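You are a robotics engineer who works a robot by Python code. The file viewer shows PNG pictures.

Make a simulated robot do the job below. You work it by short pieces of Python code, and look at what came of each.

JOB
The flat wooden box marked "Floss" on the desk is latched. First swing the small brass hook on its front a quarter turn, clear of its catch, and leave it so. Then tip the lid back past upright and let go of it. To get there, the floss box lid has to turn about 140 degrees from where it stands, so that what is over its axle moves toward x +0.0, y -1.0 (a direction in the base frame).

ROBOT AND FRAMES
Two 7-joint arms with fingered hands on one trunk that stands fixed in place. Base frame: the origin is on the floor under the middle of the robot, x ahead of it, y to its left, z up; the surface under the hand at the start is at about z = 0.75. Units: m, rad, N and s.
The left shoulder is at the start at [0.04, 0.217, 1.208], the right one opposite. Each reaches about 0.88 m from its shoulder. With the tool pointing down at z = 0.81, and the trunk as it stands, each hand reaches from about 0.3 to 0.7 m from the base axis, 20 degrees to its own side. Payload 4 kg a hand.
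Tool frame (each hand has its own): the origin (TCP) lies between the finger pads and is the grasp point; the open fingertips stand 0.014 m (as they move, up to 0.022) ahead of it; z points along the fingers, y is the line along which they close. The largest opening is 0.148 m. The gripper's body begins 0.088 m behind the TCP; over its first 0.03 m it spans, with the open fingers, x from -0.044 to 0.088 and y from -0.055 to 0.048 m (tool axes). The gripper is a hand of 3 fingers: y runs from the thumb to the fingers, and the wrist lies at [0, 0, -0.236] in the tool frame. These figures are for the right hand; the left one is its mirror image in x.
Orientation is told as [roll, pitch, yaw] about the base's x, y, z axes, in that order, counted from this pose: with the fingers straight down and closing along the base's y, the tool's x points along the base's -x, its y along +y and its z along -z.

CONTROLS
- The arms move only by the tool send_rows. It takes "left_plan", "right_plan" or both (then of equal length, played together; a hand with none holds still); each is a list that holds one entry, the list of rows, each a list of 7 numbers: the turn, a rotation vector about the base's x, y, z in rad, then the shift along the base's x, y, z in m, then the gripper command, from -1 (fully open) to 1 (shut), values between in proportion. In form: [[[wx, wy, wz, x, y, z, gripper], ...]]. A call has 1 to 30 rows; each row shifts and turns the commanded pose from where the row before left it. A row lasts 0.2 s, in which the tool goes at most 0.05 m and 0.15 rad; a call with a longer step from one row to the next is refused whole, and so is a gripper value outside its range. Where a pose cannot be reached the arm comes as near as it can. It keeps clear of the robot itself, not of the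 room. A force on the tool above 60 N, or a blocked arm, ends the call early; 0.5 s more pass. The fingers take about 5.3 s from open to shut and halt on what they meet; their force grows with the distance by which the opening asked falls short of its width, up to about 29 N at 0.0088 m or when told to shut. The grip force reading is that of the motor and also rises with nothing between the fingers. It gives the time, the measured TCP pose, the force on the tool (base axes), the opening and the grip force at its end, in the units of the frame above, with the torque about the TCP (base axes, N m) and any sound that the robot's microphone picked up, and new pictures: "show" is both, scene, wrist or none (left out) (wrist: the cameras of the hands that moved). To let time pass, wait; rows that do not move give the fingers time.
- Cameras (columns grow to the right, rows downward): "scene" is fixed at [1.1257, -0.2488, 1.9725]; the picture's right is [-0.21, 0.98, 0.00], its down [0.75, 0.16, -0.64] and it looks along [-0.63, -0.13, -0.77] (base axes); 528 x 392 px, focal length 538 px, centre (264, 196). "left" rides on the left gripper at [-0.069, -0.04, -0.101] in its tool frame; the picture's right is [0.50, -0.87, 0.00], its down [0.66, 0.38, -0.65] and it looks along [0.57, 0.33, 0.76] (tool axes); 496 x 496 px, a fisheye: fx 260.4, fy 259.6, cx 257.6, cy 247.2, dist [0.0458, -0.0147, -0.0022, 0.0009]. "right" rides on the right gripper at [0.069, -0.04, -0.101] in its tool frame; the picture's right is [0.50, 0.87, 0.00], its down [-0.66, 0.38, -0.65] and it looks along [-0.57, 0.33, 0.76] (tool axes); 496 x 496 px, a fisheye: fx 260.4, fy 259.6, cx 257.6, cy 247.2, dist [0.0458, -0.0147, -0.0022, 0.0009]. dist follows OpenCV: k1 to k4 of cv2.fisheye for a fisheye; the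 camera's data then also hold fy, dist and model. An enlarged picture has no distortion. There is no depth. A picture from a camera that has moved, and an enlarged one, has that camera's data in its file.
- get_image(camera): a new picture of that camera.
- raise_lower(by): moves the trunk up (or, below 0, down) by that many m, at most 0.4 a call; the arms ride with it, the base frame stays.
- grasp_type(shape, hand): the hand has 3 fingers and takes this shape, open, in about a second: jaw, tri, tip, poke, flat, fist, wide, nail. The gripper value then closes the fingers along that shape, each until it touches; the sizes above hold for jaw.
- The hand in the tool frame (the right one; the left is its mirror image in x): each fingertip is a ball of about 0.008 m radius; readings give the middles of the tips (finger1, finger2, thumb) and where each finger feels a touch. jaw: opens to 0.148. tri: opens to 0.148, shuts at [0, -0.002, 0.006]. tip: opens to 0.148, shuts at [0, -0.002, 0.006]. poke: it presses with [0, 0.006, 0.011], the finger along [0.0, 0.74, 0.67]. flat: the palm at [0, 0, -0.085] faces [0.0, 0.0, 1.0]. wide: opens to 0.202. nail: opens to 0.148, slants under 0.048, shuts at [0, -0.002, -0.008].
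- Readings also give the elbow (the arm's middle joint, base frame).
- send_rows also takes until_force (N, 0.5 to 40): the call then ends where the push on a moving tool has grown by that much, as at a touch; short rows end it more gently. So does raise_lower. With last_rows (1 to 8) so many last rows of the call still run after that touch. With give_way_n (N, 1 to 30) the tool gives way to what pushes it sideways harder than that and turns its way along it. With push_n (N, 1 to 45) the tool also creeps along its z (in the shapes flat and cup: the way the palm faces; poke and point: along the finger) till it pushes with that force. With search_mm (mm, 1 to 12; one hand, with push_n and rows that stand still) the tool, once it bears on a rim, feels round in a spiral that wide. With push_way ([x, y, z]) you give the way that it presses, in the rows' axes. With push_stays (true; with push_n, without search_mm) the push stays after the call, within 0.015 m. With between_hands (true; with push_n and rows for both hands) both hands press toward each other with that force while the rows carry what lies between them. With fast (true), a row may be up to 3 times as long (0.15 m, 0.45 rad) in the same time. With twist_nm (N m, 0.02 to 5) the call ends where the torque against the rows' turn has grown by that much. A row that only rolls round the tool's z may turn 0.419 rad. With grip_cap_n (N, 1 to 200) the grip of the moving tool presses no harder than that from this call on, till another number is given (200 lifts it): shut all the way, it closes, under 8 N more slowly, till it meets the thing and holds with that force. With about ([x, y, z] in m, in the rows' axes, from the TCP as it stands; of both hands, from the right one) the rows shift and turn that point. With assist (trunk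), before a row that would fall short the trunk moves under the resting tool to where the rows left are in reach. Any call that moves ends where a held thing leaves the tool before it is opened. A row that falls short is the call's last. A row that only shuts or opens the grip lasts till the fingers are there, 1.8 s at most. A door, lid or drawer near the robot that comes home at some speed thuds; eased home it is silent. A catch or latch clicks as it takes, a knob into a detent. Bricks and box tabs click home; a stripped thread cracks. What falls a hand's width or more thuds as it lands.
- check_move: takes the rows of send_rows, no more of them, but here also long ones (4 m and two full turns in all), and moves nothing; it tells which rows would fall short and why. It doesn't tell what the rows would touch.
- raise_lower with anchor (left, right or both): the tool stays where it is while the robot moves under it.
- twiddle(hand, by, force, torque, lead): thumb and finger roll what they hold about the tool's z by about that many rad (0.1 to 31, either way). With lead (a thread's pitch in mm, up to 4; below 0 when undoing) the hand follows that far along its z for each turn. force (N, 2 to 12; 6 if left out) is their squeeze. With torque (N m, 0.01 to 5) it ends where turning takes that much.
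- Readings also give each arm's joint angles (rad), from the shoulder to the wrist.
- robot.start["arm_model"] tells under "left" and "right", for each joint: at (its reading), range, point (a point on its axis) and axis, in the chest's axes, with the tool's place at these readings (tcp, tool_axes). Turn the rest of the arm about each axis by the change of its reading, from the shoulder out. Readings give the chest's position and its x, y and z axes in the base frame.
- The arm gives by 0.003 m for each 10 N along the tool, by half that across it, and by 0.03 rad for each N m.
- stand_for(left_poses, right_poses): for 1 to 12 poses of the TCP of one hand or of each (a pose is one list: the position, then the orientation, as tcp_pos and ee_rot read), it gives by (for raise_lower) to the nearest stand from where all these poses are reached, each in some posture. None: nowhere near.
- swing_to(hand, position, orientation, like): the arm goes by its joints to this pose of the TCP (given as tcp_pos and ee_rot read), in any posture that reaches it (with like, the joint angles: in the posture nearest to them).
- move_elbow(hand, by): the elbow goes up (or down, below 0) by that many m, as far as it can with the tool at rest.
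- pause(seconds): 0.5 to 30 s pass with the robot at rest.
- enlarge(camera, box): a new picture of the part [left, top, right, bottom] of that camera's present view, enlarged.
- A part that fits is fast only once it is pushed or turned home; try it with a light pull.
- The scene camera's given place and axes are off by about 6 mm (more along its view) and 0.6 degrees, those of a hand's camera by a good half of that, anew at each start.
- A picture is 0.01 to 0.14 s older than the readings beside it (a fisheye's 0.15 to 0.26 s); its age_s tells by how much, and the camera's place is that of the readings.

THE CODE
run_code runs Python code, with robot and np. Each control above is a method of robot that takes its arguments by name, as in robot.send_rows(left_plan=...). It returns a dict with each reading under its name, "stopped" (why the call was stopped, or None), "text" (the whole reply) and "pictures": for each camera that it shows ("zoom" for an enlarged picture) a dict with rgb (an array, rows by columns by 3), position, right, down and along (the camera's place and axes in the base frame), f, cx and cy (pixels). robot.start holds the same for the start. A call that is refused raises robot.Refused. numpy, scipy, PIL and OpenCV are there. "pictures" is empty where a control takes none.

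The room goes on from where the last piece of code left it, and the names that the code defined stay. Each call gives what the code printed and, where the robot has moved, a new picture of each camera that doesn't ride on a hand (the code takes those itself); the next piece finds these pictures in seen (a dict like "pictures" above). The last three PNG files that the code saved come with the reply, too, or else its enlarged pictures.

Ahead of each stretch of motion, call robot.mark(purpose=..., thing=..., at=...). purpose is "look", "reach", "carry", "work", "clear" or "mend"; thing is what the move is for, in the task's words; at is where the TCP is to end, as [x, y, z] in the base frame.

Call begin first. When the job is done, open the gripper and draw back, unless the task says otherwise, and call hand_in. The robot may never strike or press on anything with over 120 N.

Request:
begin()

```text
The code runs in /workdir/runs/start0.
t: 0.0
left_tcp_pos: [0.4498, -0.0441, 1.2338]
left_ee_rot: [0.001, 0.001, -0.002]
left_contact_force: [-0.5, -0.4, -0.3]
left_wrist_torque: [0.01, 0.02, 0.02]
left_gripper_width: 0.1478
left_gripper_force: 0.1
left_shape: jaw
left_fingertips: [[-0.0707, 0.0417, 0.0066], [0.0714, 0.0408, 0.0067], [-0.0003, -0.0819, 0.0063]]
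left_joint angles: [2.131, 0.066, -1.536, 1.311, -1.826, 2.21, -1.044]
left_elbow: [0.3543, 0.21, 1.4032]
right_tcp_pos: [0.3031, -0.4611, 1.2322]
right_ee_rot: [0.004, 0.002, -0.001]
right_contact_force: [-0.3, 0.7, -0.5]
right_wrist_torque: [0.0, -0.02, 0.01]
right_gripper_width: 0.148
right_gripper_force: 0.0
right_shape: jaw
right_fingertips: [[0.071, 0.0405, 0.006], [-0.0711, 0.0406, 0.0051], [0.0004, -0.0815, 0.0068]]
right_joint angles: [2.039, -0.115, 1.171, 1.848, 0.133, 2.314, -1.187]
right_elbow: [0.3617, -0.2036, 1.383]
trunk travel left (down, up): [-0.378, 0.127]
chest position: [0.0047, -0.0021, 1.2067]
chest axes: [[1.0, -0.0004, -0.0044], [0.0004, 1.0, 0.0011], [0.0044, -0.0011, 1.0]]
at 0 s; pictures: scene
```

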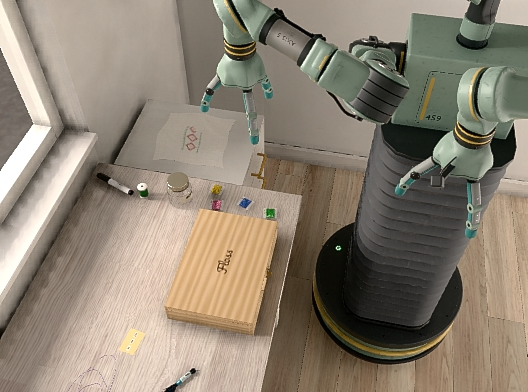

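```python
from PIL import Image
print(robot.start.keys())
print({k:(v if k!='rgb' else v.shape) for k,v in robot.start['pictures']['scene'].items()})
z=robot.enlarge(camera='scene',box=[150,180,310,350]); Image.fromarray(z['pictures']['zoom']['rgb']).save('a.png'); Z0=z['pictures']['zoom']
print({k:(v if k!='rgb' else v.shape) for k,v in Z0.items()})
l=robot.get_image(camera='left'); Image.fromarray(l['pictures']['left']['rgb']).save('b.png')
r=robot.get_image(camera='right'); Image.fromarray(r['pictures']['right']['rgb']).save('c.png')
L0=l['pictures']['left'];R0=r['pictures']['right']
print({k:(v if k!='rgb' else v.shape) for k,v in L0.items()})
print({k:(v if k!='rgb' else v.shape) for k,v in R0.items()})
print(robot.start['arm_model'])
```

```text
dict_keys(['stopped', 'text', 't', 'left_tcp_pos', 'left_ee_rot', 'left_contact_force', 'left_wrist_torque', 'left_gripper_width', 'left_gripper_force', 'left_shape', 'left_fingertips', 'left_joint angles', 'left_elbow', 'right_tcp_pos', 'right_ee_rot', 'right_contact_force', 'right_wrist_torque', 'right_gripper_width', 'right_gripper_force', 'right_shape', 'right_fingertips', 'right_joint angles', 'right_elbow', 'trunk travel left (down, up)', 'chest position', 'chest axes', 'pictures', 'arm_model'])
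{'position': array([ 1.1257, -0.2488,  1.9725]), 'right': array([-0.2073,  0.9783,  0.    ]), 'down': array([ 0.7494,  0.1588, -0.6428]), 'along': array([-0.6289, -0.1333, -0.766 ]), 'f': 538.5, 'cx': 264.0, 'cy': 196.0, 'age_s': 0.046, 'rgb': (392, 528, 3)}
{'position': array([ 1.1257, -0.2488,  1.9725]), 'right': array([-0.2073,  0.9783,  0.    ]), 'down': array([ 0.7494,  0.1588, -0.6428]), 'along': array([-0.6289, -0.1333, -0.766 ]), 'f': 1241.7, 'cx': 342.4, 'cy': 36.9, 'age_s': 0.046, 'rgb': (392, 528, 3)}
{'position': array([ 0.5193, -0.0848,  1.3348]), 'right': array([-5.002e-01, -8.659e-01, -1.000e-04]), 'down': array([-0.6548,  0.3781,  0.6544]), 'along': array([-0.5667,  0.3274, -0.756 ]), 'f': 260.4, 'cx': 257.6, 'cy': 247.2, 'fy': 259.6, 'dist': array([ 0.0458, -0.0147, -0.0022,  0.0009]), 'model': 'fisheye', 'age_s': 0.189, 'rgb': (496, 496, 3)}
{'position': array([ 0.234 , -0.501 ,  1.3321]), 'right': array([-0.4989,  0.8666,  0.0011]), 'down': array([0.6569, 0.3772, 0.6528]), 'along': array([ 0.5654,  0.3264, -0.7575]), 'f': 260.4, 'cx': 257.6, 'cy': 247.2, 'fy': 259.6, 'dist': array([ 0.0458, -0.0147, -0.0022,  0.0009]), 'model': 'fisheye', 'age_s': 0.246, 'rgb': (496, 496, 3)}
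{'left': {'at': [2.1307, 0.06562, -1.53676, 1.31144, -1.82596, 2.20889, -1.04441], 'range': [[-1.15192, 2.96706], [-0.40143, 2.56563], [-2.56563, 2.56563], [0.03491, 2.51327], [-2.86234, 2.86234], [-2.86234, 2.86234], [-3.00197, 3.00197]], 'point': [[0.0347, 0.1478, 0.0008], [0.0347, 0.2179, 0.0007], [0.1271, 0.2252, 0.0592], [0.3437, 0.2121, 0.1976], [0.3904, 0.1376, 0.2303], [0.438, -0.0413, 0.2681], [0.4384, -0.0413, 0.2131]], 'axis': [[0.0, -1.0, 0.0011], [-0.5348, 0.001, 0.845], [-0.8431, -0.0663, -0.5336], [0.5364, -0.035, -0.8432], [-0.2522, 0.9468, -0.1997], [0.4314, 0.7492, 0.5026], [-0.0079, 0.0013, 1.0]], 'slides': [False, False, False, False, False, False, False], 'tcp': [0.4399, -0.0416, 0.0324], 'tool_axes': [[-1.0, 0.0005, -0.0079], [0.0005, 1.0, -0.0013], [0.0079, -0.0013, -1.0]]}, 'right': {'at': [2.03854, -0.11502, 1.17181, 1.84865, 0.1323, 2.31448, -1.18752], 'range': [[-1.15192, 2.96706], [-0.40143, 2.56563], [-2.56563, 2.56563], [0.03491, 2.51327], [-2.86234, 2.86234], [-2.86234, 2.86234], [-3.00197, 3.00197]], 'point': [[0.0347, -0.145, 0.0011], [0.0347, -0.2152, 0.0012], [0.1316, -0.2026, 0.0507], [0.3553, -0.2006, 0.178], [0.3516, -0.2858, 0.2171], [0.2908, -0.458, 0.2655], [0.2912, -0.458, 0.2105]], 'axis': [[0.0, -1.0, 0.0011], [0.4547, -0.001, -0.8906], [0.8847, 0.1153, 0.4516], [0.4588, -0.3868, -0.8], [-0.3219, -0.9115, 0.2561], [0.3274, -0.8039, -0.4966], [0.0078, -0.0013, -1.0]], 'slides': [False, False, False, False, False, False, False], 'tcp': [0.2927, -0.4583, 0.0298], 'tool_axes': [[-1.0, 0.0004, -0.0078], [0.0004, 1.0, -0.0013], [0.0078, -0.0013, -1.0]]}}
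at 0 s; pictures: a.png, b.png, c.png
```

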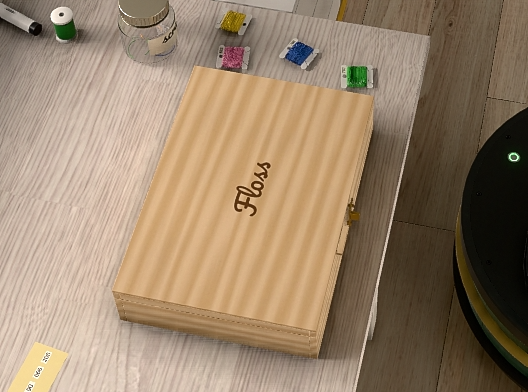

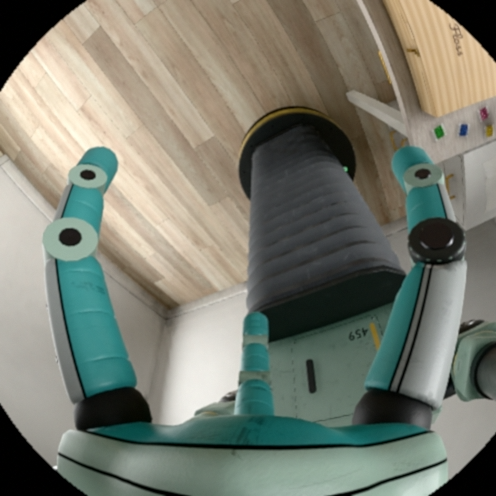

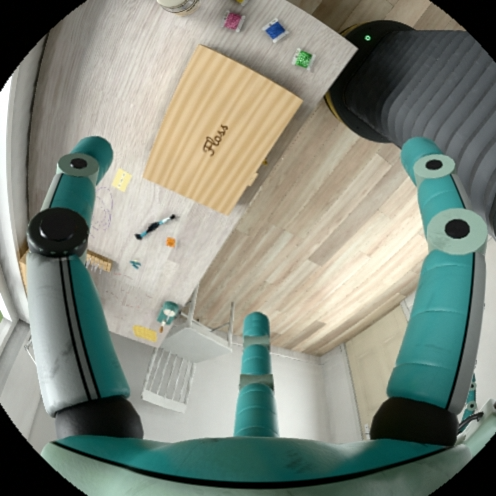

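```python
def zoom(cam,box,name):
    z=robot.enlarge(camera=cam,box=box)['pictures']['zoom']; Image.fromarray(z['rgb']).save(name); return z
Zs=zoom('scene',[240,250,300,295],'a.png')
Zr=zoom('right',[225,135,295,205],'b.png')
Zl=zoom('left',[370,10,470,110],'c.png')
for Z in (Zs,Zr,Zl): print({k:(v if k!='rgb' else v.shape) for k,v in Z.items()})
```

```text
{'position': array([ 1.1257, -0.2488,  1.9725]), 'right': array([-0.2073,  0.9783,  0.    ]), 'down': array([ 0.7494,  0.1588, -0.6428]), 'along': array([-0.6289, -0.1333, -0.766 ]), 'f': 4691.0, 'cx': 211.7, 'cy': -470.4, 'age_s': 0.046, 'rgb': (392, 528, 3)}
{'position': array([ 0.234 , -0.501 ,  1.3321]), 'right': array([-0.4989,  0.8666,  0.0011]), 'down': array([0.6569, 0.3772, 0.6528]), 'along': array([ 0.5654,  0.3264, -0.7575]), 'f': 1673.8, 'cx': 231.0, 'cy': 769.9, 'age_s': 0.246, 'rgb': (496, 496, 3)}
{'position': array([ 0.5193, -0.0848,  1.3348]), 'right': array([-5.002e-01, -8.659e-01, -1.000e-04]), 'down': array([-0.6548,  0.3781,  0.6544]), 'along': array([-0.5667,  0.3274, -0.756 ]), 'f': 302.0, 'cx': -151.8, 'cy': 647.4, 'age_s': 0.189, 'rgb': (496, 496, 3)}
at 0 s; pictures: a.png, b.png, c.png
```

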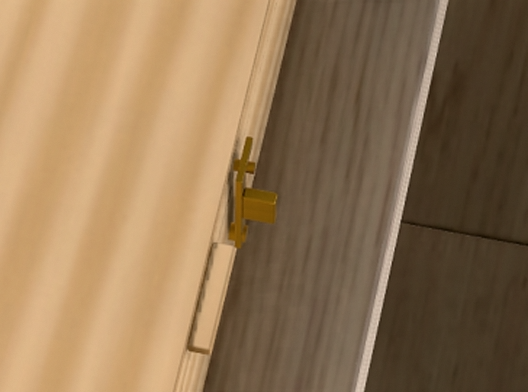

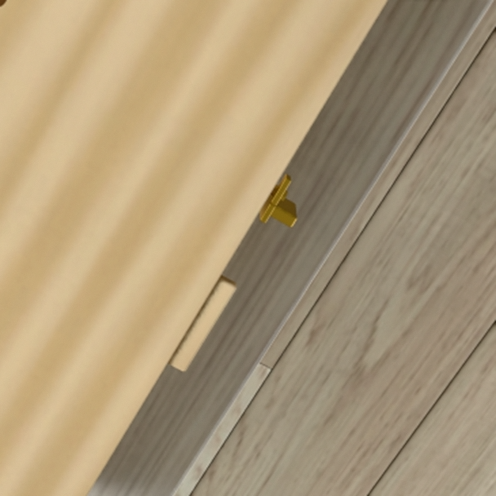

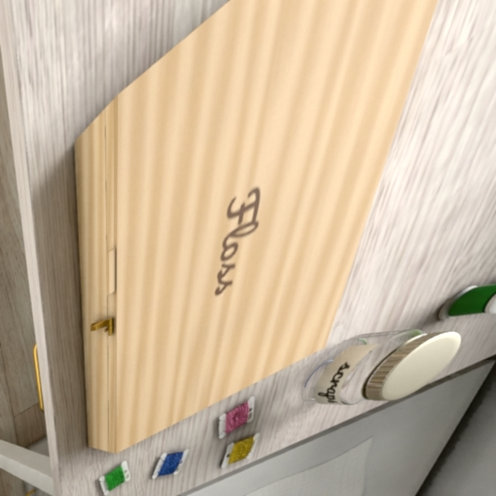

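```python
import cv2
def ray(P,u,v):
    if P.get('model')=='fisheye':
        K=np.array([[P['f'],0,P['cx']],[0,P['fy'],P['cy']],[0,0,1.]])
        x,y=cv2.fisheye.undistortPoints(np.array([[[u,v]]],float),K,np.array(P['dist']))[0,0]
    else:
        x=(u-P['cx'])/P['f'];y=(v-P['cy'])/P.get('fy',P['f'])
    d=x*np.array(P['right'])+y*np.array(P['down'])+np.array(P['along'])
    return np.array(P['position']),d/np.linalg.norm(d)
def proj(P,X):
    d=np.array(X)-P['position']; c=np.array([d@P['right'],d@P['down'],d@P['along']])
    if P.get('model')=='fisheye':
        r=np.hypot(c[0],c[1]);th=np.arctan2(r,c[2]);k=P['dist']
        td=th*(1+k[0]*th**2+k[1]*th**4+k[2]*th**6+k[3]*th**8)
        return np.array([P['cx']+P['f']*td*c[0]/r,P['cy']+P['fy']*td*c[1]/r])
    return np.array([P['cx']+P['f']*c[0]/c[2],P['cy']+P['f']*c[1]/c[2]])
def onz(P,u,v,z):
    o,d=ray(P,u,v);return o+d*(z-o[2])/d[2]
def tri(*obs):
    A=np.zeros((3,3));b=np.zeros(3);rs=[]
    for P,u,v in obs:
        o,d=ray(P,u,v);M=np.eye(3)-np.outer(d,d);A+=M;b+=M@o;rs.append((o,M))
    X=np.linalg.solve(A,b);return X.round(4),[round(float(np.linalg.norm(M@(X-o))),4) for o,M in rs]
np.set_printoptions(suppress=True,precision=4)
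H=tri((Zs,276,205),(Zr,293,222),(Zl,92,326));print(H)
print(proj(L0,H[0]))
u,v=proj(L0,H[0])
Zl2=zoom('left',[int(u-12),int(v-16),int(u+18),int(v+14)],'a.png')
Zr2=zoom('right',[130,30,320,220],'b.png')
Zs2=zoom('scene',[80,130,320,392],'c.png')
print(tri((Z0,374,96),(R0,302,100),(Zl,118,452)))
print(tri((Z0,316,331),(R0,228,213),(Zl,118,94)))
print(tri((Z0,196,67),(R0,200,45),(Zl,326,347)))
print(tri((Z0,113,291),(R0,143,177)))
```

```text
(array([ 0.4154, -0.3747,  0.8015]), [0.0072, 0.002, 0.0058])
[410.5067  50.7392]
(array([ 0.2581, -0.3915,  0.8157]), [0.0039, 0.0019, 0.0024])
(array([ 0.565 , -0.3925,  0.8126]), [0.0048, 0.0014, 0.0052])
(array([ 0.2581, -0.6081,  0.8156]), [0.0029, 0.003, 0.0004])
(array([ 0.5641, -0.6092,  0.8195]), [0.0012, 0.0012])
at 0 s; pictures: a.png, b.png, c.png
```

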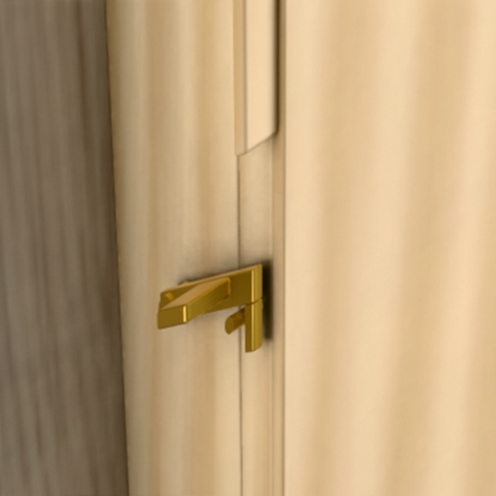

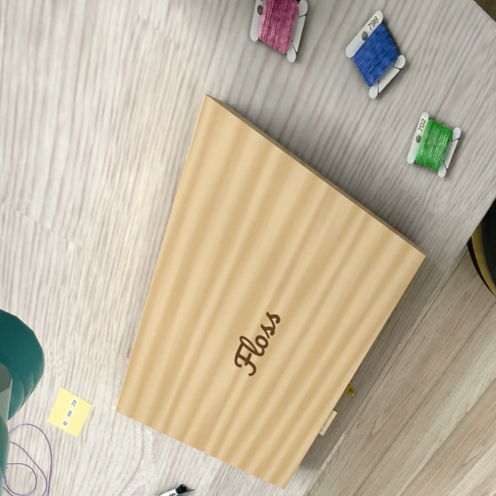

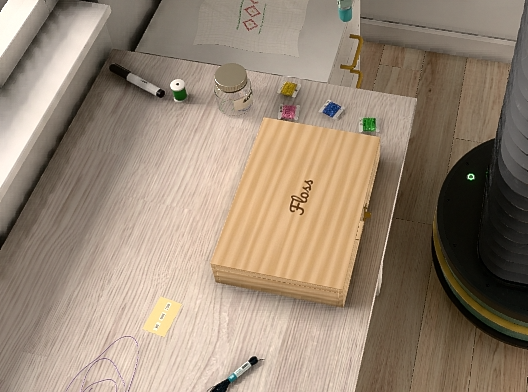

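```python
Za=zoom('scene',[155,280,275,350],'a.png')
Zb=zoom('scene',[180,30,300,155],'b.png')
Zc=zoom('scene',[380,120,520,245],'c.png')
```

```text
at 0 s; pictures: a.png, b.png, c.png
```

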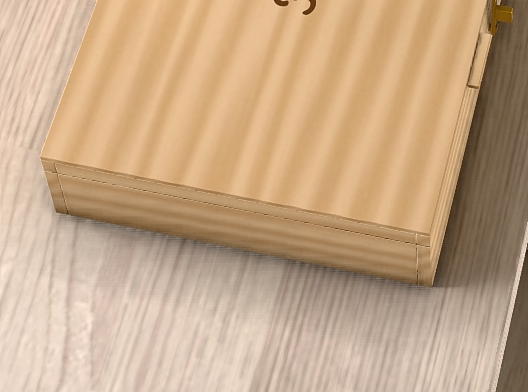

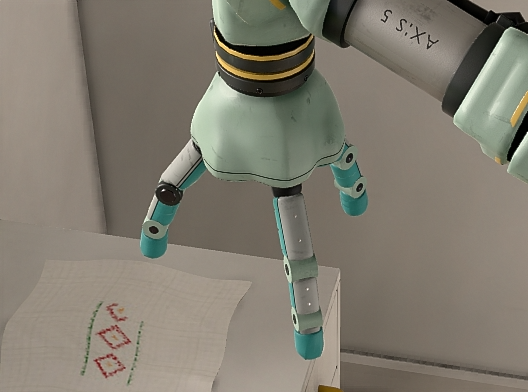

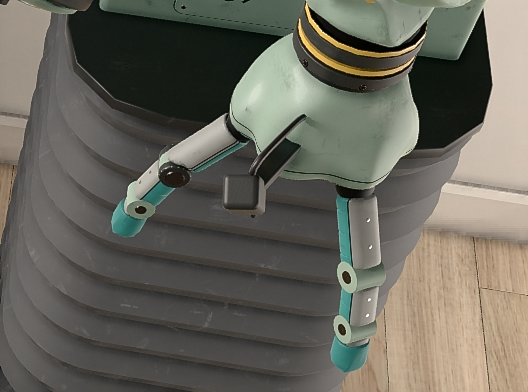

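```python
from scipy.optimize import least_squares
from scipy.spatial.transform import Rotation as Rot
R0t=np.diag([-1.,1,-1])
def Rtool(rpy): return Rot.from_euler('xyz',rpy).as_matrix()@R0t
def rpy(R): return Rot.from_matrix(R@R0t.T).as_euler('xyz')
S=robot.start
def adj(P,e):
    Q=dict(P);Rm=Rot.from_rotvec(e[3:]).as_matrix()
    Q['position']=np.array(P['position'])+e[:3]
    for k in('right','down','along'):Q[k]=Rm@np.array(P[k])
    return Q
def tips(S,h): return np.array(S[h+'_tcp_pos'])+np.array(S[h+'_fingertips'])@Rtool(S[h+'_ee_rot']).T
tr=tips(S,'right');tl=tips(S,'left')
def corner(b,i,j,k):
    cx,cy,yaw,W,D,z0,z1=b
    c,s=np.cos(yaw),np.sin(yaw);x=i*W/2;y=-j*D
    return np.array([cx+c*x-s*y,cy+s*x+c*y,z1 if k else z0])
obs=[(0,Z0,(-1,0,1),374,96),(0,Z0,(1,0,1),316,331),(0,Z0,(-1,1,1),196,67),(0,Z0,(1,1,1),113,291),
(0,Za,(1,0,1),430,233),(0,Za,(1,0,0),433,286),(0,Za,(1,1,1),41,156),(0,Za,(1,1,0),57,212),
(1,Zr2,(-1,1,1),207,95),(1,Zr2,(-1,0,1),425,256),(1,Zr2,(1,0,1),285,487),(1,Zr2,(1,1,1),117,410),
(2,Zl,(-1,0,1),118,452),(2,Zl,(-1,0,0),88,446),(2,Zl,(1,0,1),118,94),(2,Zl,(1,0,0),75,143),(2,Zl,(-1,1,1),326,347)]
fo=[(0,Zb,tr[2],153,245),(0,Zb,tr[1],310,345),(0,Zb,tr[0],354,203),(0,Zc,tl[2],125,222),(0,Zc,tl[0],348,357)]
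def res(p):
    b=p[:7];E=p[7:].reshape(3,6);r=[]
    for c,P,ijk,u,v in obs: r+=list((proj(adj(P,E[c]),corner(b,*ijk))-[u,v])/1.0)
    for c,P,X,u,v in fo: r+=list((proj(adj(P,E[c]),X)-[u,v])/3.0)
    r+=list(E[0,:3]/0.005)+list(E[0,3:]/0.007)
    for c in(1,2): r+=list(E[c,:3]/0.0025)+list(E[c,3:]/0.004)
    return np.array(r)
sol=least_squares(res,np.r_[0.41,-0.39,0,0.307,0.217,0.75,0.815,np.zeros(18)])
print(sol.x[:7]);E=sol.x[7:].reshape(3,6);print(E);print(sol.fun.round(1))
cov=np.linalg.inv(sol.jac.T@sol.jac);print(np.sqrt(np.diag(cov))[:7])
B=sol.x[:7]
def ony(P,u,v,y):
    o,d=ray(P,u,v);return o+d*(y-o[1])/d[1]
sA,rA,lA=adj(Zs,E[0]),adj(Zr,E[1]),adj(Zl2,E[2])
print('paddle top outer -x',tri((sA,276,194),(rA,295,205),(lA,186,322)))
print('bar end',tri((sA,250,138),(rA,290,177),(lA,256,350)))
print('lip near outer top',tri((sA,235,245),(rA,236,285),(lA,246,151)))
print('lip far outer top',tri((sA,209,350),(rA,185,372)))
print('seam',ony(lA,238,200,B[1]),'lip root top',ony(lA,276,133,B[1]),'top',ony(lA,286,200,B[1]),'bottom',ony(lA,116,250,B[1]))
for n,Z,bx in(('a',Zl2,(140,230,300,390)),('b',Zs,(190,120,330,260)),('c',Zr,(230,150,330,250))):
    Image.fromarray(Z['rgb']).crop(bx).resize((800,800),Image.BICUBIC).save(n+'.png')
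```

```text
[ 0.4135 -0.3847 -0.0017  0.3056  0.218   0.7534  0.8195]
[[ 0.0048  0.0073  0.0091  0.0022 -0.0015 -0.0011]
 [ 0.0024  0.0019 -0.0015  0.0032 -0.002   0.0023]
 [-0.0015 -0.0001 -0.0011 -0.0005 -0.0013 -0.0015]]
[ 0.2  0.3  0.7 -0.6 -0.7 -1.1 -0.5 -0.7  0.5 -0.5 -0.8  1.3 -0.  -0.2
  0.3  0.3 -0.2  0.6  0.1 -0.3 -0.3  0.2  0.6 -0.4 -1.   0.7  1.3 -0.1
  0.2  1.1  0.1 -1.3 -0.4 -0.5  0.2  0.9 -1.  -0.2 -0.7  0.4  1.5  0.5
  0.7 -0.8  1.   1.5  1.8  0.3 -0.2 -0.2  1.   0.8 -0.6  0.8 -0.5  0.6
 -0.6 -0.  -0.4 -0.1 -0.3 -0.4]
[0.0019 0.0014 0.0026 0.0013 0.001  0.0035 0.0031]
paddle top outer -x (array([ 0.4119, -0.3716,  0.8048]), [0.0006, 0.0003, 0.0006])
bar end (array([ 0.4009, -0.3808,  0.8157]), [0.0008, 0.0005, 0.0009])
lip near outer top (array([ 0.4391, -0.3777,  0.8183]), [0.0007, 0.0005, 0.0008])
lip far outer top (array([ 0.4744, -0.378 ,  0.8197]), [0.0004, 0.0004])
seam [ 0.4285 -0.3847  0.8012] lip root top [ 0.4382 -0.3847  0.815 ] top [ 0.4258 -0.3847  0.8184] bottom [ 0.4262 -0.3847  0.7507]
at 0 s; pictures: a.png, b.png, c.png
```

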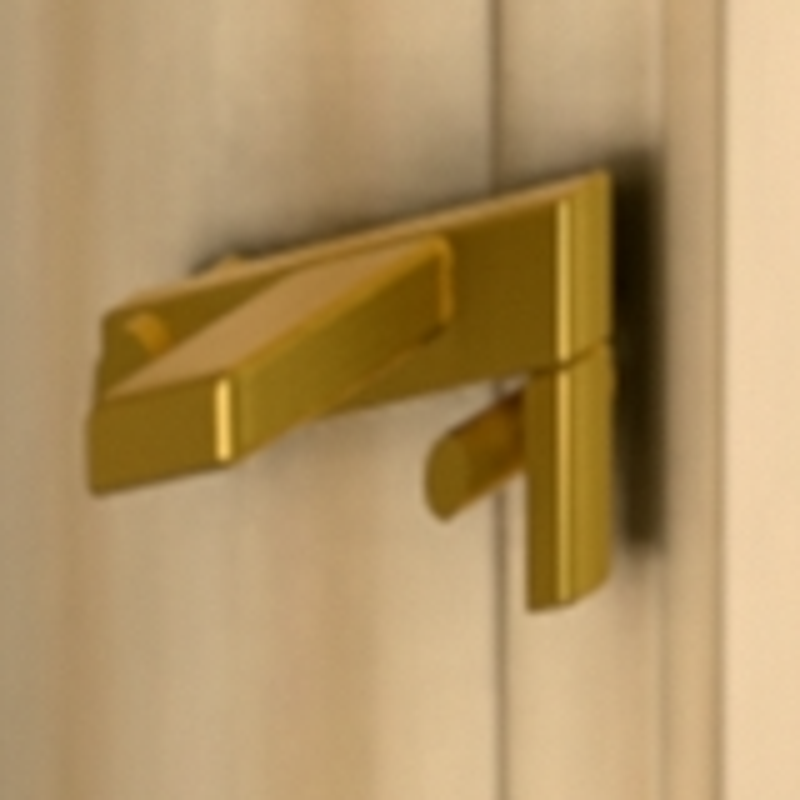

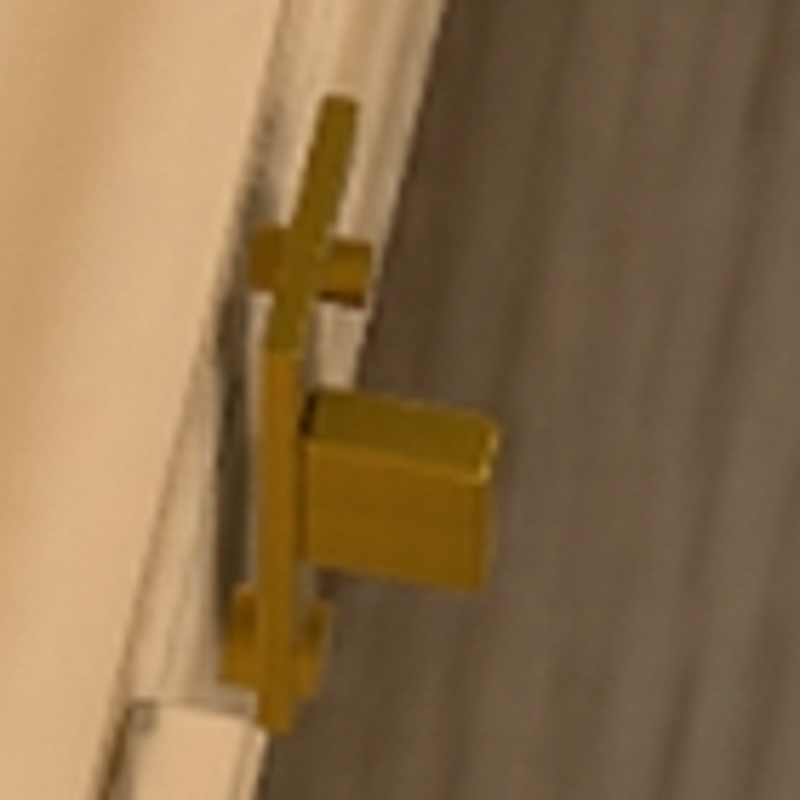

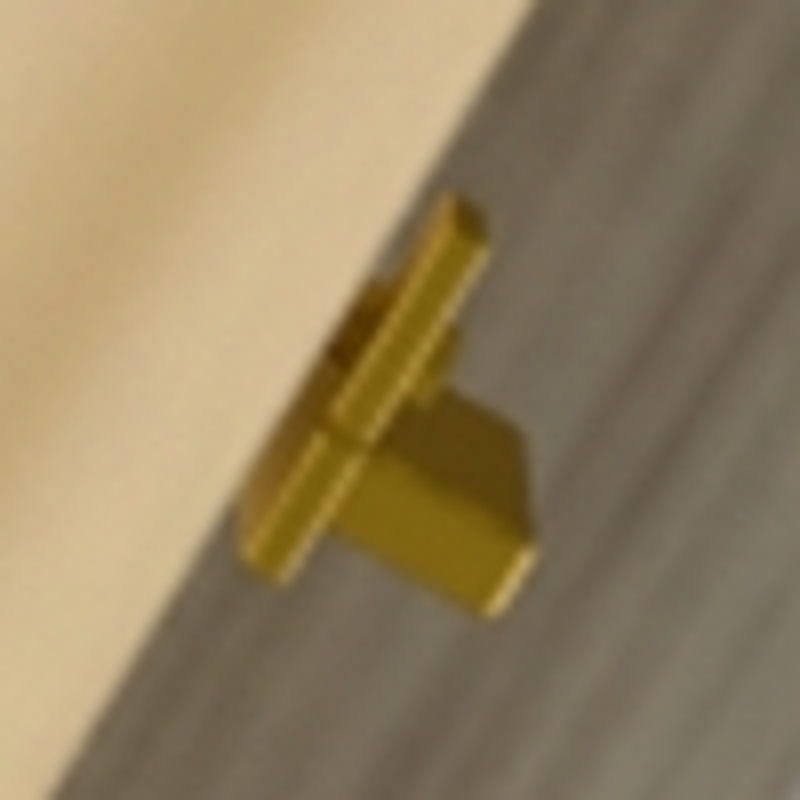

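```python
l_=lambda u,v:(lA,140+u/5,230+v/5); s_=lambda u,v:(sA,190+u*.175,120+v*.175); r_=lambda u,v:(rA,230+u/8,150+v/8)
F={'pad out top +x':(l_(225,378),s_(490,473),r_(490,618)),'pad out top -x':(l_(228,465),s_(498,418),r_(540,545)),
'pad out bot +x':(l_(88,402),s_(487,592)),'pad out bot -x':(l_(92,495),r_(525,432)),'pad root top +x':(l_(445,238),s_(305,445)),
'plate top +x':(l_(562,198),s_(298,352),r_(285,585)),'plate bot +x':(l_(103,313),s_(292,733)),'pin end':(l_(447,477),s_(370,275)),'pivot':(l_(140,365),s_(318,650))}
for k,v in F.items(): print(k,tri(*v))
print('lip outer top',ony(lA,246,151,-0.3777),'lip outer bottom',ony(lA,236,155,-0.3777))
zA=adj(Z0,E[0])
print('desk edge',onz(zA,428,37,0.752),onz(zA,353,390,0.752))
print('jar',tri((adj(Zs2,E[0]),231,75),(adj(R0,E[1]),172,-2)), onz(adj(Zs2,E[0]),235,103,0.752))
AM=S['arm_model']
def fk(h,q,cp,ca):
    m=AM[h];R=np.eye(3);t=np.zeros(3);pts=[]
    for i in range(7):
        p=np.array(m['point'][i]);a=np.array(m['axis'][i]);pts.append(R@p+t)
        Ri=Rot.from_rotvec(a/np.linalg.norm(a)*(q[i]-m['at'][i])).as_matrix()
        t=t+R@(p-Ri@p);R=R@Ri
    C=np.array(ca).T
    return cp+C@(R@np.array(m['tcp'])+t),C@R@np.array(m['tool_axes']).T,cp+np.array(pts)@C.T
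cp=np.array(S['chest position']);ca=S['chest axes']
print(fk('right',S['right_joint angles'],cp,ca))
Zh=zoom('right',[130,30,220,190],'a.png')
Zh2=zoom('scene',[160,295,190,325],'b.png')
Zh3=zoom('left',[385,15,425,60],'c.png')
```

```text
pad out top +x (array([ 0.4168, -0.37  ,  0.8087]), [0.001, 0.0007, 0.0007])
pad out top -x (array([ 0.4134, -0.37  ,  0.8085]), [0.001, 0.0009, 0.0006])
pad out bot +x (array([ 0.416 , -0.3705,  0.7955]), [0.0005, 0.0005])
pad out bot -x (array([ 0.4135, -0.3697,  0.7971]), [0.0007, 0.0007])
pad root top +x (array([ 0.4156, -0.3803,  0.8058]), [0.0004, 0.0004])
plate top +x (array([ 0.4169, -0.3799,  0.8168]), [0.0011, 0.0009, 0.0006])
plate bot +x (array([ 0.4159, -0.3807,  0.778 ]), [0.0005, 0.0005])
pin end (array([ 0.4068, -0.3787,  0.8087]), [0.0005, 0.0005])
pivot (array([ 0.4137, -0.3797,  0.7828]), [0.0006, 0.0006])
lip outer top [ 0.4388 -0.3777  0.8167] lip outer bottom [ 0.4387 -0.3777  0.8132]
desk edge [ 0.1014 -0.3431  0.752 ] [ 0.5916 -0.3415  0.752 ]
jar (array([ 0.2015, -0.6792,  0.8536]), [0.0021, 0.0021]) [ 0.1864 -0.6906  0.752 ]
(array([ 0.2974, -0.4608,  1.2351]), array([[-1.    ,  0.0008,  0.004 ],
       [ 0.0008,  1.    , -0.0016],
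       [-0.004 , -0.0016, -1.    ]]), array([[ 0.0393, -0.1471,  1.2075],
       [ 0.0393, -0.2173,  1.2075],
       [ 0.1364, -0.2048,  1.2566],
       [ 0.3606, -0.203 ,  1.3831],
       [ 0.357 , -0.2882,  1.4222],
       [ 0.2964, -0.4604,  1.4708],
       [ 0.2966, -0.4604,  1.4158]]))
at 0 s; pictures: a.png, b.png, c.png
```

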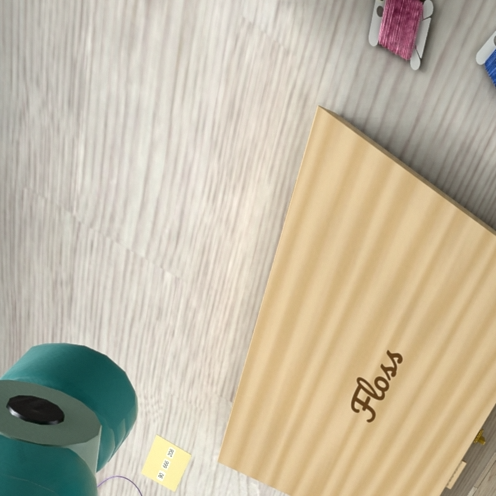

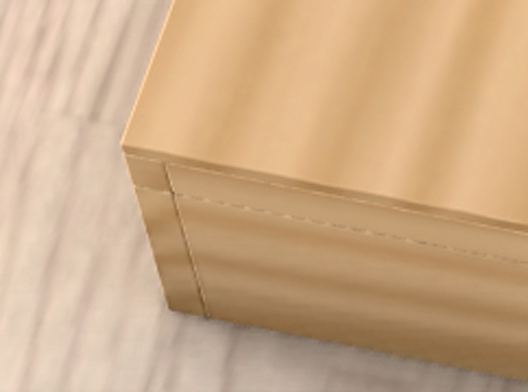

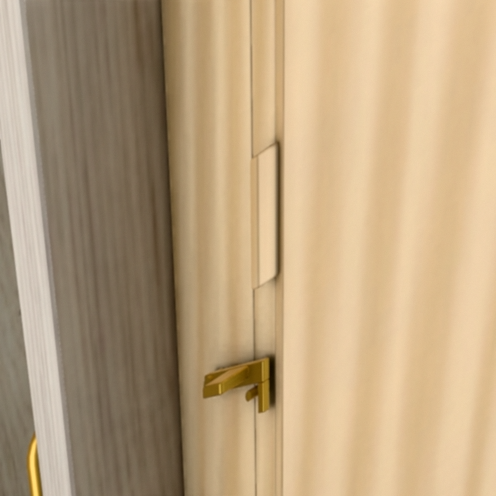

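```python
from scipy.optimize import minimize
G=dict(yf=-0.3847,D=0.218,zs=0.801,T=0.0175,x0=0.2607,x1=0.5663)
FA=[np.array([np.cos(a),np.sin(a),0]) for a in np.radians([30,150,270])]
def tipt(i,r): return FA[i]*r+np.array([0,0,-0.09+np.sqrt(0.1035**2-(r-0.039)**2)])
def baset(i): return FA[i]*0.039+np.array([0,0,-0.09])
def lidR(th): return Rot.from_rotvec([th,0,0]).as_matrix()   # columns x, e_r, e_n
def hinge(): return np.array([0,G['yf']-G['D'],G['zs']])
def sdbox(p,lo,hi):
    c=(np.array(lo)+hi)/2;h=(np.array(hi)-lo)/2;q=np.abs(p-c)-h
    return np.linalg.norm(np.maximum(q,0),axis=-1)+np.minimum(q.max(-1),0)
def sdlid(P,th):
    p=(P-hinge())@lidR(th)
    return np.minimum(sdbox(p,[G['x0'],0,0],[G['x1'],G['D'],G['T']]),sdbox(p,[0.439,0.2,0.010],[0.475,G['D']+0.0065,0.014]))
def handR(phi,beta,roll,low=1):
    z=np.array([np.sin(phi),-np.cos(phi)*np.cos(beta),-np.cos(phi)*np.sin(beta)])
    dn=np.array([0,np.sin(beta),-np.cos(beta)])
    A=np.c_[dn,np.cross(z,dn),z];Bm=np.c_[FA[low],np.cross([0,0,1],FA[low]),[0,0,1]]
    return A@Rot.from_rotvec([0,0,roll]).as_matrix()@Bm.T
def cage(th,ang,r,xb=0.457,low=1,rb=0.0085,nb=0.002):
    R=handR(*ang,low);ball=hinge()+lidR(th)@np.array([xb,G['D']+rb,nb]);p=ball-R@tipt(low,r)
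    out={}
    out['tips']=np.array([(p+R@tipt(i,r)-hinge())@lidR(th) for i in range(3)])
    s=np.linspace(0,1,22)[:,None]
    out['cl']=np.array([(sdlid(p+(tipt(i,r)*(1-s)+baset(i)*s)@R.T,th)-np.linspace(0.008,0.011,22))[(3 if i==low else 0):].min() for i in range(3)])
    a=np.linspace(0,2*np.pi,24);ring=np.c_[0.05*np.cos(a),0.05*np.sin(a),np.full(24,-0.088)]
    out['palm']=min(sdlid(p+ring@R.T,th).min(),sdlid(p+R@np.array([0.069,-0.04,-0.101]),th)-0.022)
    out['w']=p+R@np.array([0,0,-0.236]);out['p']=p;out['R']=R
    out['reach']=np.linalg.norm(out['w']-np.array([0.045,-0.217,1.205]))
    return out
for r in(0.02,0.025,0.03,0.035):
  for thd in (120,130,140,150):
    th=np.radians(thd);best=None
    for k in (0,2):
      for ro in(-0.6,0,0.6):
        cons=[{'type':'ineq','fun':lambda a:np.r_[cage(th,a,r)['cl']-0.001,cage(th,a,r)['palm']-0.008,G['D']-0.008-cage(th,a,r)['tips'][k,1]]*10}]
        s=minimize(lambda a:cage(th,a,r)['reach'],[0.9,th-0.5,ro],constraints=cons,method='SLSQP',bounds=[(0,1.5),(0.5,3),(-1.5,1.5)])
        if s.success and(best is None or s.fun<best[0]):best=(s.fun,k,s.x)
    if best:
        c=cage(th,best[2],r);print(r,thd,round(best[0],3),best[1],np.degrees(best[2]).round(),c['w'].round(3),c['tips'].round(3).tolist(),c['cl'].round(3))
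m=AM['right'];print(max(np.linalg.norm(fk('right',[1,0,0,q4,0,0,0],cp,ca)[2][5]-fk('right',[1,0,0,q4,0,0,0],cp,ca)[2][1]) for q4 in np.linspace(0.035,1,30)))
for q4 in(0.035,0.2,0.4,0.6,0.8):
    P=fk('right',[1,0,0,q4,0,0,0],cp,ca)[2];print(q4,np.linalg.norm(P[5]-P[1]))
```

```text
0.02 120 0.584 0 [ 62. 102.  22.] [ 0.235 -0.759  1.1  ] [[0.444, 0.21, 0.03], [0.457, 0.227, 0.002], [0.459, 0.241, 0.033]] [0.001 0.007 0.017]
0.02 130 0.465 2 [ 40.  29. -83.] [ 0.313 -0.573  1.073] [[0.478, 0.244, -0.019], [0.457, 0.226, 0.002], [0.482, 0.209, -0.015]] [0.024 0.001 0.007]
0.02 140 0.497 2 [ 34.  32. -86.] [ 0.335 -0.595  1.061] [[0.481, 0.24, -0.019], [0.457, 0.227, 0.002], [0.483, 0.207, -0.01]] [0.021 0.001 0.002]
0.02 150 0.533 2 [ 33.  41. -86.] [ 0.34  -0.635  1.057] [[0.481, 0.24, -0.019], [0.457, 0.227, 0.002], [0.483, 0.207, -0.009]] [0.021 0.001 0.001]
0.025 120 0.433 2 [ 43.  29. -86.] [ 0.305 -0.544  1.093] [[0.483, 0.25, -0.023], [0.457, 0.227, 0.002], [0.485, 0.207, -0.024]] [0.032 0.003 0.016]
0.025 130 0.464 2 [ 41.  29. -81.] [ 0.313 -0.573  1.074] [[0.482, 0.249, -0.025], [0.457, 0.226, 0.002], [0.487, 0.206, -0.021]] [0.032 0.001 0.013]
0.025 140 0.496 2 [ 35.  31. -83.] [ 0.334 -0.592  1.059] [[0.485, 0.245, -0.025], [0.457, 0.227, 0.002], [0.49, 0.203, -0.014]] [0.029 0.001 0.006]
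0.025 150 0.529 2 [ 31.  38. -86.] [ 0.349 -0.623  1.051] [[0.488, 0.242, -0.025], [0.457, 0.227, 0.002], [0.49, 0.201, -0.01]] [0.026 0.001 0.002]
0.03 120 0.432 2 [ 44.  29. -86.] [ 0.305 -0.544  1.094] [[0.488, 0.255, -0.029], [0.457, 0.227, 0.002], [0.49, 0.203, -0.03]] [0.039 0.003 0.022]
0.03 130 0.463 2 [ 42.  29. -81.] [ 0.312 -0.572  1.076] [[0.487, 0.253, -0.031], [0.457, 0.226, 0.002], [0.493, 0.202, -0.026]] [0.039 0.002 0.018]
0.03 140 0.494 2 [ 37.  30. -84.] [ 0.33  -0.591  1.055] [[0.491, 0.246, -0.032], [0.457, 0.227, 0.002], [0.495, 0.197, -0.018]] [0.035 0.001 0.01 ]
0.03 150 0.527 2 [ 33.  37. -86.] [ 0.346 -0.621  1.048] [[0.493, 0.244, -0.031], [0.457, 0.227, 0.002], [0.496, 0.196, -0.013]] [0.033 0.001 0.005]
0.035 120 0.432 2 [ 45.  29. -77.] [ 0.305 -0.546  1.099] [[0.488, 0.267, -0.03], [0.457, 0.227, 0.002], [0.498, 0.208, -0.039]] [0.05  0.003 0.031]
0.035 130 0.462 2 [ 43.  29. -83.] [ 0.311 -0.572  1.075] [[0.492, 0.256, -0.038], [0.457, 0.226, 0.002], [0.498, 0.196, -0.031]] [0.045 0.002 0.023]
0.035 140 0.492 2 [ 39.  29. -85.] [ 0.327 -0.59   1.051] [[0.496, 0.247, -0.04], [0.457, 0.227, 0.002], [0.499, 0.19, -0.021]] [0.041 0.001 0.013]
0.035 150 0.526 2 [ 39.  38. -86.] [ 0.328 -0.632  1.049] [[0.496, 0.246, -0.04], [0.457, 0.227, 0.002], [0.5, 0.189, -0.02]] [0.041 0.001 0.012]
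0.6458173135201871
0.035 0.6439206168298565
0.2 0.6458196205072306
0.4 0.6423398102006079
0.6 0.6325612759071402
0.8 0.6165873790259097
at 0 s; pictures: none, as the robot has not moved
```

```python
for r in(0.02,0.025,0.03,0.04):
  for thd in (120,130,140,150):
    th=np.radians(thd);best=None;k=0
    def cf(a):
        c=cage(th,a,r,xb=0.45);return np.r_[c['cl']-0.001,c['palm']-0.008,G['D']-0.008-c['tips'][k,1],c['tips'][k,2]-0.025]*10
    for ro in(-0.3,0.3,0.8):
        s=minimize(lambda a:cage(th,a,r,xb=0.45)['reach'],[0.9,th-0.3,ro],constraints=[{'type':'ineq','fun':cf}],method='SLSQP',bounds=[(0,1.5),(0.5,3),(-1.5,1.5)])
        if s.success and(best is None or s.fun<best[0]):best=(s.fun,k,s.x)
    if best:
        c=cage(th,best[2],r,xb=0.45);print(r,thd,round(best[0],3),best[1],np.degrees(best[2]).round(),c['w'].round(3),c['tips'].round(3).tolist(),c['cl'].round(3))
```

```text
0.02 120 0.582 0 [ 62. 102.  22.] [ 0.228 -0.759  1.1  ] [[0.437, 0.21, 0.03], [0.45, 0.227, 0.002], [0.452, 0.241, 0.033]] [0.001 0.007 0.017]
0.02 130 0.634 0 [ 62. 112.  22.] [ 0.228 -0.809  1.068] [[0.437, 0.21, 0.03], [0.45, 0.226, 0.002], [0.452, 0.241, 0.033]] [0.001 0.007 0.017]
0.02 140 0.684 0 [ 62. 122.  22.] [ 0.228 -0.852  1.028] [[0.437, 0.21, 0.03], [0.45, 0.227, 0.002], [0.452, 0.241, 0.033]] [0.001 0.007 0.017]
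0.02 150 0.73 0 [ 62. 132.  22.] [ 0.228 -0.888  0.981] [[0.437, 0.21, 0.03], [0.45, 0.227, 0.002], [0.452, 0.241, 0.033]] [0.001 0.007 0.017]
0.025 120 0.549 0 [60. 84. 35.] [ 0.228 -0.726  1.11 ] [[0.43, 0.21, 0.037], [0.45, 0.227, 0.002], [0.448, 0.249, 0.039]] [0.001 0.006 0.027]
0.025 130 0.602 0 [60. 94. 35.] [ 0.228 -0.778  1.084] [[0.43, 0.21, 0.037], [0.45, 0.226, 0.002], [0.448, 0.249, 0.039]] [0.001 0.006 0.027]
0.025 140 0.653 0 [ 60. 104.  35.] [ 0.228 -0.824  1.049] [[0.43, 0.21, 0.037], [0.45, 0.227, 0.002], [0.448, 0.249, 0.039]] [0.001 0.006 0.027]
0.025 150 0.701 0 [ 60. 114.  35.] [ 0.228 -0.864  1.007] [[0.43, 0.21, 0.037], [0.45, 0.227, 0.002], [0.448, 0.249, 0.039]] [0.001 0.006 0.027]
0.03 120 0.528 0 [56. 73. 42.] [ 0.232 -0.703  1.119] [[0.422, 0.21, 0.043], [0.45, 0.227, 0.002], [0.444, 0.257, 0.043]] [0.001 0.006 0.036]
0.03 130 0.581 0 [57. 83. 42.] [ 0.23  -0.756  1.094] [[0.423, 0.21, 0.043], [0.45, 0.226, 0.002], [0.444, 0.258, 0.043]] [0.001 0.006 0.036]
0.03 140 0.633 0 [57. 93. 42.] [ 0.23  -0.805  1.063] [[0.423, 0.21, 0.043], [0.45, 0.227, 0.002], [0.444, 0.258, 0.043]] [0.001 0.006 0.036]
0.03 150 0.682 0 [ 57. 103.  42.] [ 0.23  -0.847  1.024] [[0.423, 0.21, 0.043], [0.45, 0.227, 0.002], [0.444, 0.258, 0.043]] [0.001 0.006 0.036]
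0.04 120 0.498 0 [49. 60. 51.] [ 0.241 -0.669  1.13 ] [[0.405, 0.21, 0.052], [0.45, 0.227, 0.002], [0.433, 0.273, 0.05]] [0.001 0.006 0.053]
0.04 130 0.552 0 [51. 69. 51.] [ 0.236 -0.725  1.106] [[0.407, 0.21, 0.054], [0.45, 0.226, 0.002], [0.434, 0.274, 0.05]] [0.001 0.006 0.053]
0.04 140 0.604 0 [53. 78. 51.] [ 0.233 -0.775  1.074] [[0.408, 0.21, 0.055], [0.45, 0.227, 0.002], [0.435, 0.274, 0.05]] [0.001 0.006 0.053]
0.04 150 0.653 0 [53. 88. 51.] [ 0.233 -0.82   1.04 ] [[0.408, 0.21, 0.055], [0.45, 0.227, 0.002], [0.435, 0.274, 0.05]] [0.001 0.006 0.053]
at 0 s; pictures: none, as the robot has not moved
```

```python
rad=np.radians
PIV=np.array([0.4135,-0.373,0.781])
def hookball(a,rc=0.016,off=0.010): return PIV+rc*np.array([np.sin(a),0,np.cos(a)])+off*np.array([-np.cos(a),0,np.sin(a)])
for ang in([40,25,0],[40,25,-15],[40,25,15],[45,20,0],[35,25,0]):
    R=handR(*rad(ang));r=0.045;p=hookball(rad(90))-R@tipt(1,r)
    print(ang,np.degrees(Rot.from_matrix(R@R0t.T).as_rotvec()).round(),[(p+R@tipt(i,r)).round(3) for i in range(3)],(p+R@baset(1)).round(3),(p+R@[0,0,-.236]).round(3))
for r in (0.02,0.022,0.025):
  for ang in([40,20,0],[40,15,0],[45,10,5],[45,0,10],[50,-10,18],[55,-15,20]):
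    c=cage(0,rad(ang),r);print(r,ang,c['tips'].round(3).tolist(),c['cl'].round(4),round(c['palm'],3))
def rows_from(p0,R0_,poses,g):
    rows=[];p,R=np.array(p0),R0_
    for i,(p1,R1) in enumerate(poses):
        gi=g[i] if hasattr(g,'__len__') else g
        rows.append([float(x) for x in(*Rot.from_matrix(R1@R.T).as_rotvec(),*(p1-p),gi)]);p,R=p1,R1
    return rows
Rh=handR(*rad([40,22,0]));rh=0.045
poses=[(hookball(0)+[-0.02,0.04,0.015]-Rh@tipt(1,rh),Rh),(hookball(0)-Rh@tipt(1,rh),Rh),(hookball(rad(90))-Rh@tipt(1,rh),Rh)]
for thd,ang,r,xb,rb,nb in[(0,[40,20,0],.022,.457,.0085,.002),(30,[44,38,5],.022,.457,.0085,.002),(60,[48,58,12],.022,.457,.0085,.002),(90,[52,78,18],.022,.457,.0085,.002),(105,[55,88,22],.03,.42,-.005,-.011),(120,[58,95,28],.03,.37,-.005,-.011),(140,[60,108,32],.03,.33,-.005,-.011),(150,[60,115,34],.03,.33,-.005,-.011)]:
    c=cage(rad(thd),rad(ang),r,xb,1,rb,nb);poses.append((c['p'],c['R']));print(thd,c['tips'].round(3).tolist(),c['cl'].round(4),round(c['palm'],3),c['w'].round(3),round(c['reach'],3))
print(robot.check_move(right_plan=[rows_from(S['right_tcp_pos'],Rtool(S['right_ee_rot']),poses,0)])['text'])
```

```text
[40, 25, 0] [-77.   0.  74.] [array([ 0.4  , -0.424,  0.842]), array([ 0.43 , -0.373,  0.791]), array([ 0.459, -0.379,  0.863])] [ 0.363 -0.304  0.83 ] [ 0.269 -0.219  0.913]
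[40, 25, -15] [-79.  11.  86.] [array([ 0.414, -0.417,  0.854]), array([ 0.43 , -0.373,  0.791]), array([ 0.472, -0.364,  0.856])] [ 0.364 -0.303  0.83 ] [ 0.278 -0.211  0.914]
[40, 25, 15] [-75.  -9.  61.] [array([ 0.387, -0.428,  0.826]), array([ 0.43 , -0.373,  0.791]), array([ 0.445, -0.393,  0.865])] [ 0.362 -0.305  0.829] [ 0.26  -0.225  0.908]
[45, 20, 0] [-84.  -1.  77.] [array([ 0.402, -0.422,  0.845]), array([ 0.43 , -0.373,  0.791]), array([ 0.457, -0.37 ,  0.864])] [ 0.356 -0.306  0.822] [ 0.253 -0.223  0.894]
[35, 25, 0] [-75.   5.  72.] [array([ 0.398, -0.422,  0.843]), array([ 0.43 , -0.373,  0.791]), array([ 0.461, -0.381,  0.862])] [ 0.37  -0.299  0.832] [ 0.286 -0.207  0.918]
0.02 [40, 20, 0] [[0.444, 0.206, 0.026], [0.457, 0.227, 0.002], [0.47, 0.227, 0.034]] [0.0009 0.0066 0.0107] 0.047
0.02 [40, 15, 0] [[0.444, 0.208, 0.028], [0.457, 0.227, 0.002], [0.47, 0.229, 0.034]] [0.0026 0.0071 0.012 ] 0.049
0.02 [45, 10, 5] [[0.443, 0.208, 0.028], [0.457, 0.227, 0.002], [0.467, 0.231, 0.035]] [0.002  0.0071 0.0137] 0.04
0.02 [45, 0, 10] [[0.441, 0.211, 0.029], [0.457, 0.227, 0.002], [0.465, 0.235, 0.035]] [0.003  0.0081 0.015 ] 0.042
0.02 [50, -10, 18] [[0.44, 0.211, 0.028], [0.457, 0.227, 0.002], [0.462, 0.238, 0.034]] [0.0016 0.0083 0.0164] 0.032
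0.02 [55, -15, 20] [[0.442, 0.211, 0.029], [0.457, 0.227, 0.002], [0.46, 0.24, 0.034]] [0.0016 0.0079 0.0171] 0.022
0.022 [40, 20, 0] [[0.442, 0.204, 0.029], [0.457, 0.227, 0.002], [0.472, 0.227, 0.037]] [0.0033 0.0064 0.0135] 0.047
0.022 [40, 15, 0] [[0.442, 0.206, 0.031], [0.457, 0.227, 0.002], [0.472, 0.23, 0.037]] [0.0052 0.0069 0.0148] 0.049
0.022 [45, 10, 5] [[0.442, 0.206, 0.03], [0.457, 0.227, 0.002], [0.468, 0.232, 0.038]] [0.0046 0.0069 0.0167] 0.04
0.022 [45, 0, 10] [[0.44, 0.209, 0.031], [0.457, 0.227, 0.002], [0.466, 0.236, 0.038]] [0.0057 0.0079 0.0183] 0.042
0.022 [50, -10, 18] [[0.439, 0.21, 0.031], [0.457, 0.227, 0.002], [0.462, 0.239, 0.038]] [0.0038 0.0081 0.0197] 0.032
0.022 [55, -15, 20] [[0.44, 0.21, 0.032], [0.457, 0.227, 0.002], [0.461, 0.241, 0.037]] [0.0038 0.0077 0.0204] 0.022
0.025 [40, 20, 0] [[0.44, 0.201, 0.032], [0.457, 0.227, 0.002], [0.474, 0.227, 0.042]] [0.007  0.0061 0.018 ] 0.048
0.025 [40, 15, 0] [[0.44, 0.203, 0.035], [0.457, 0.227, 0.002], [0.474, 0.23, 0.042]] [0.0091 0.0067 0.0192] 0.049
0.025 [45, 10, 5] [[0.439, 0.203, 0.034], [0.457, 0.227, 0.002], [0.47, 0.232, 0.043]] [0.0084 0.0066 0.0212] 0.04
0.025 [45, 0, 10] [[0.437, 0.207, 0.035], [0.457, 0.227, 0.002], [0.467, 0.237, 0.043]] [0.0097 0.0076 0.0233] 0.042
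0.025 [50, -10, 18] [[0.436, 0.207, 0.035], [0.457, 0.227, 0.002], [0.463, 0.241, 0.043]] [0.0072 0.0078 0.0248] 0.032
0.025 [55, -15, 20] [[0.438, 0.207, 0.036], [0.457, 0.227, 0.002], [0.461, 0.243, 0.042]] [0.0069 0.0074 0.0255] 0.022
0 [[0.442, 0.204, 0.029], [0.457, 0.227, 0.002], [0.472, 0.227, 0.037]] [0.0033 0.0064 0.0135] 0.047 [ 0.298 -0.205  0.889] 0.405
30 [[0.441, 0.207, 0.031], [0.457, 0.227, 0.002], [0.469, 0.233, 0.038]] [0.0053 0.0072 0.0171] 0.043 [ 0.283 -0.281  1.042] 0.296
60 [[0.44, 0.209, 0.031], [0.457, 0.226, 0.002], [0.465, 0.237, 0.038]] [0.0055 0.0077 0.0188] 0.036 [ 0.27  -0.423  1.147] 0.31
90 [[0.44, 0.21, 0.032], [0.457, 0.227, 0.002], [0.462, 0.24, 0.037]] [0.0043 0.008  0.0201] 0.028 [ 0.257 -0.595  1.176] 0.434
105 [[0.397, 0.19, 0.029], [0.42, 0.213, -0.011], [0.424, 0.234, 0.036]] [-0.0057  0.0066  0.0166] 0.009 [ 0.209 -0.67   1.144] 0.486
120 [[0.347, 0.191, 0.03], [0.37, 0.213, -0.011], [0.371, 0.236, 0.035]] [-0.0097  0.0073  0.0176] 0.01 [ 0.151 -0.737  1.108] 0.539
140 [[0.307, 0.192, 0.031], [0.33, 0.213, -0.011], [0.329, 0.239, 0.034]] [-0.0074  0.0078  0.0188] 0.049 [ 0.106 -0.817  1.044] 0.625
150 [[0.307, 0.193, 0.031], [0.33, 0.213, -0.011], [0.328, 0.24, 0.033]] [-0.0083  0.0081  0.0192] 0.049 [ 0.106 -0.851  1.006] 0.667
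right hand would fall short: row 1, 2, 3, 4, 5, 6, 7, 11 (row 1: joint 3 at its end (1 is at the shoulder); short by 0.24 m and 1.152 rad; the last pose is in reach with the trunk moved by -0.1 m; with assist the robot looks for a place from which the rows are in reach)
right fingertips at the last pose, as now bent (base frame): [[0.274, -0.763, 0.836], [0.337, -0.753, 0.963], [0.332, -0.878, 0.895]]
at 0 s; pictures: scene
```

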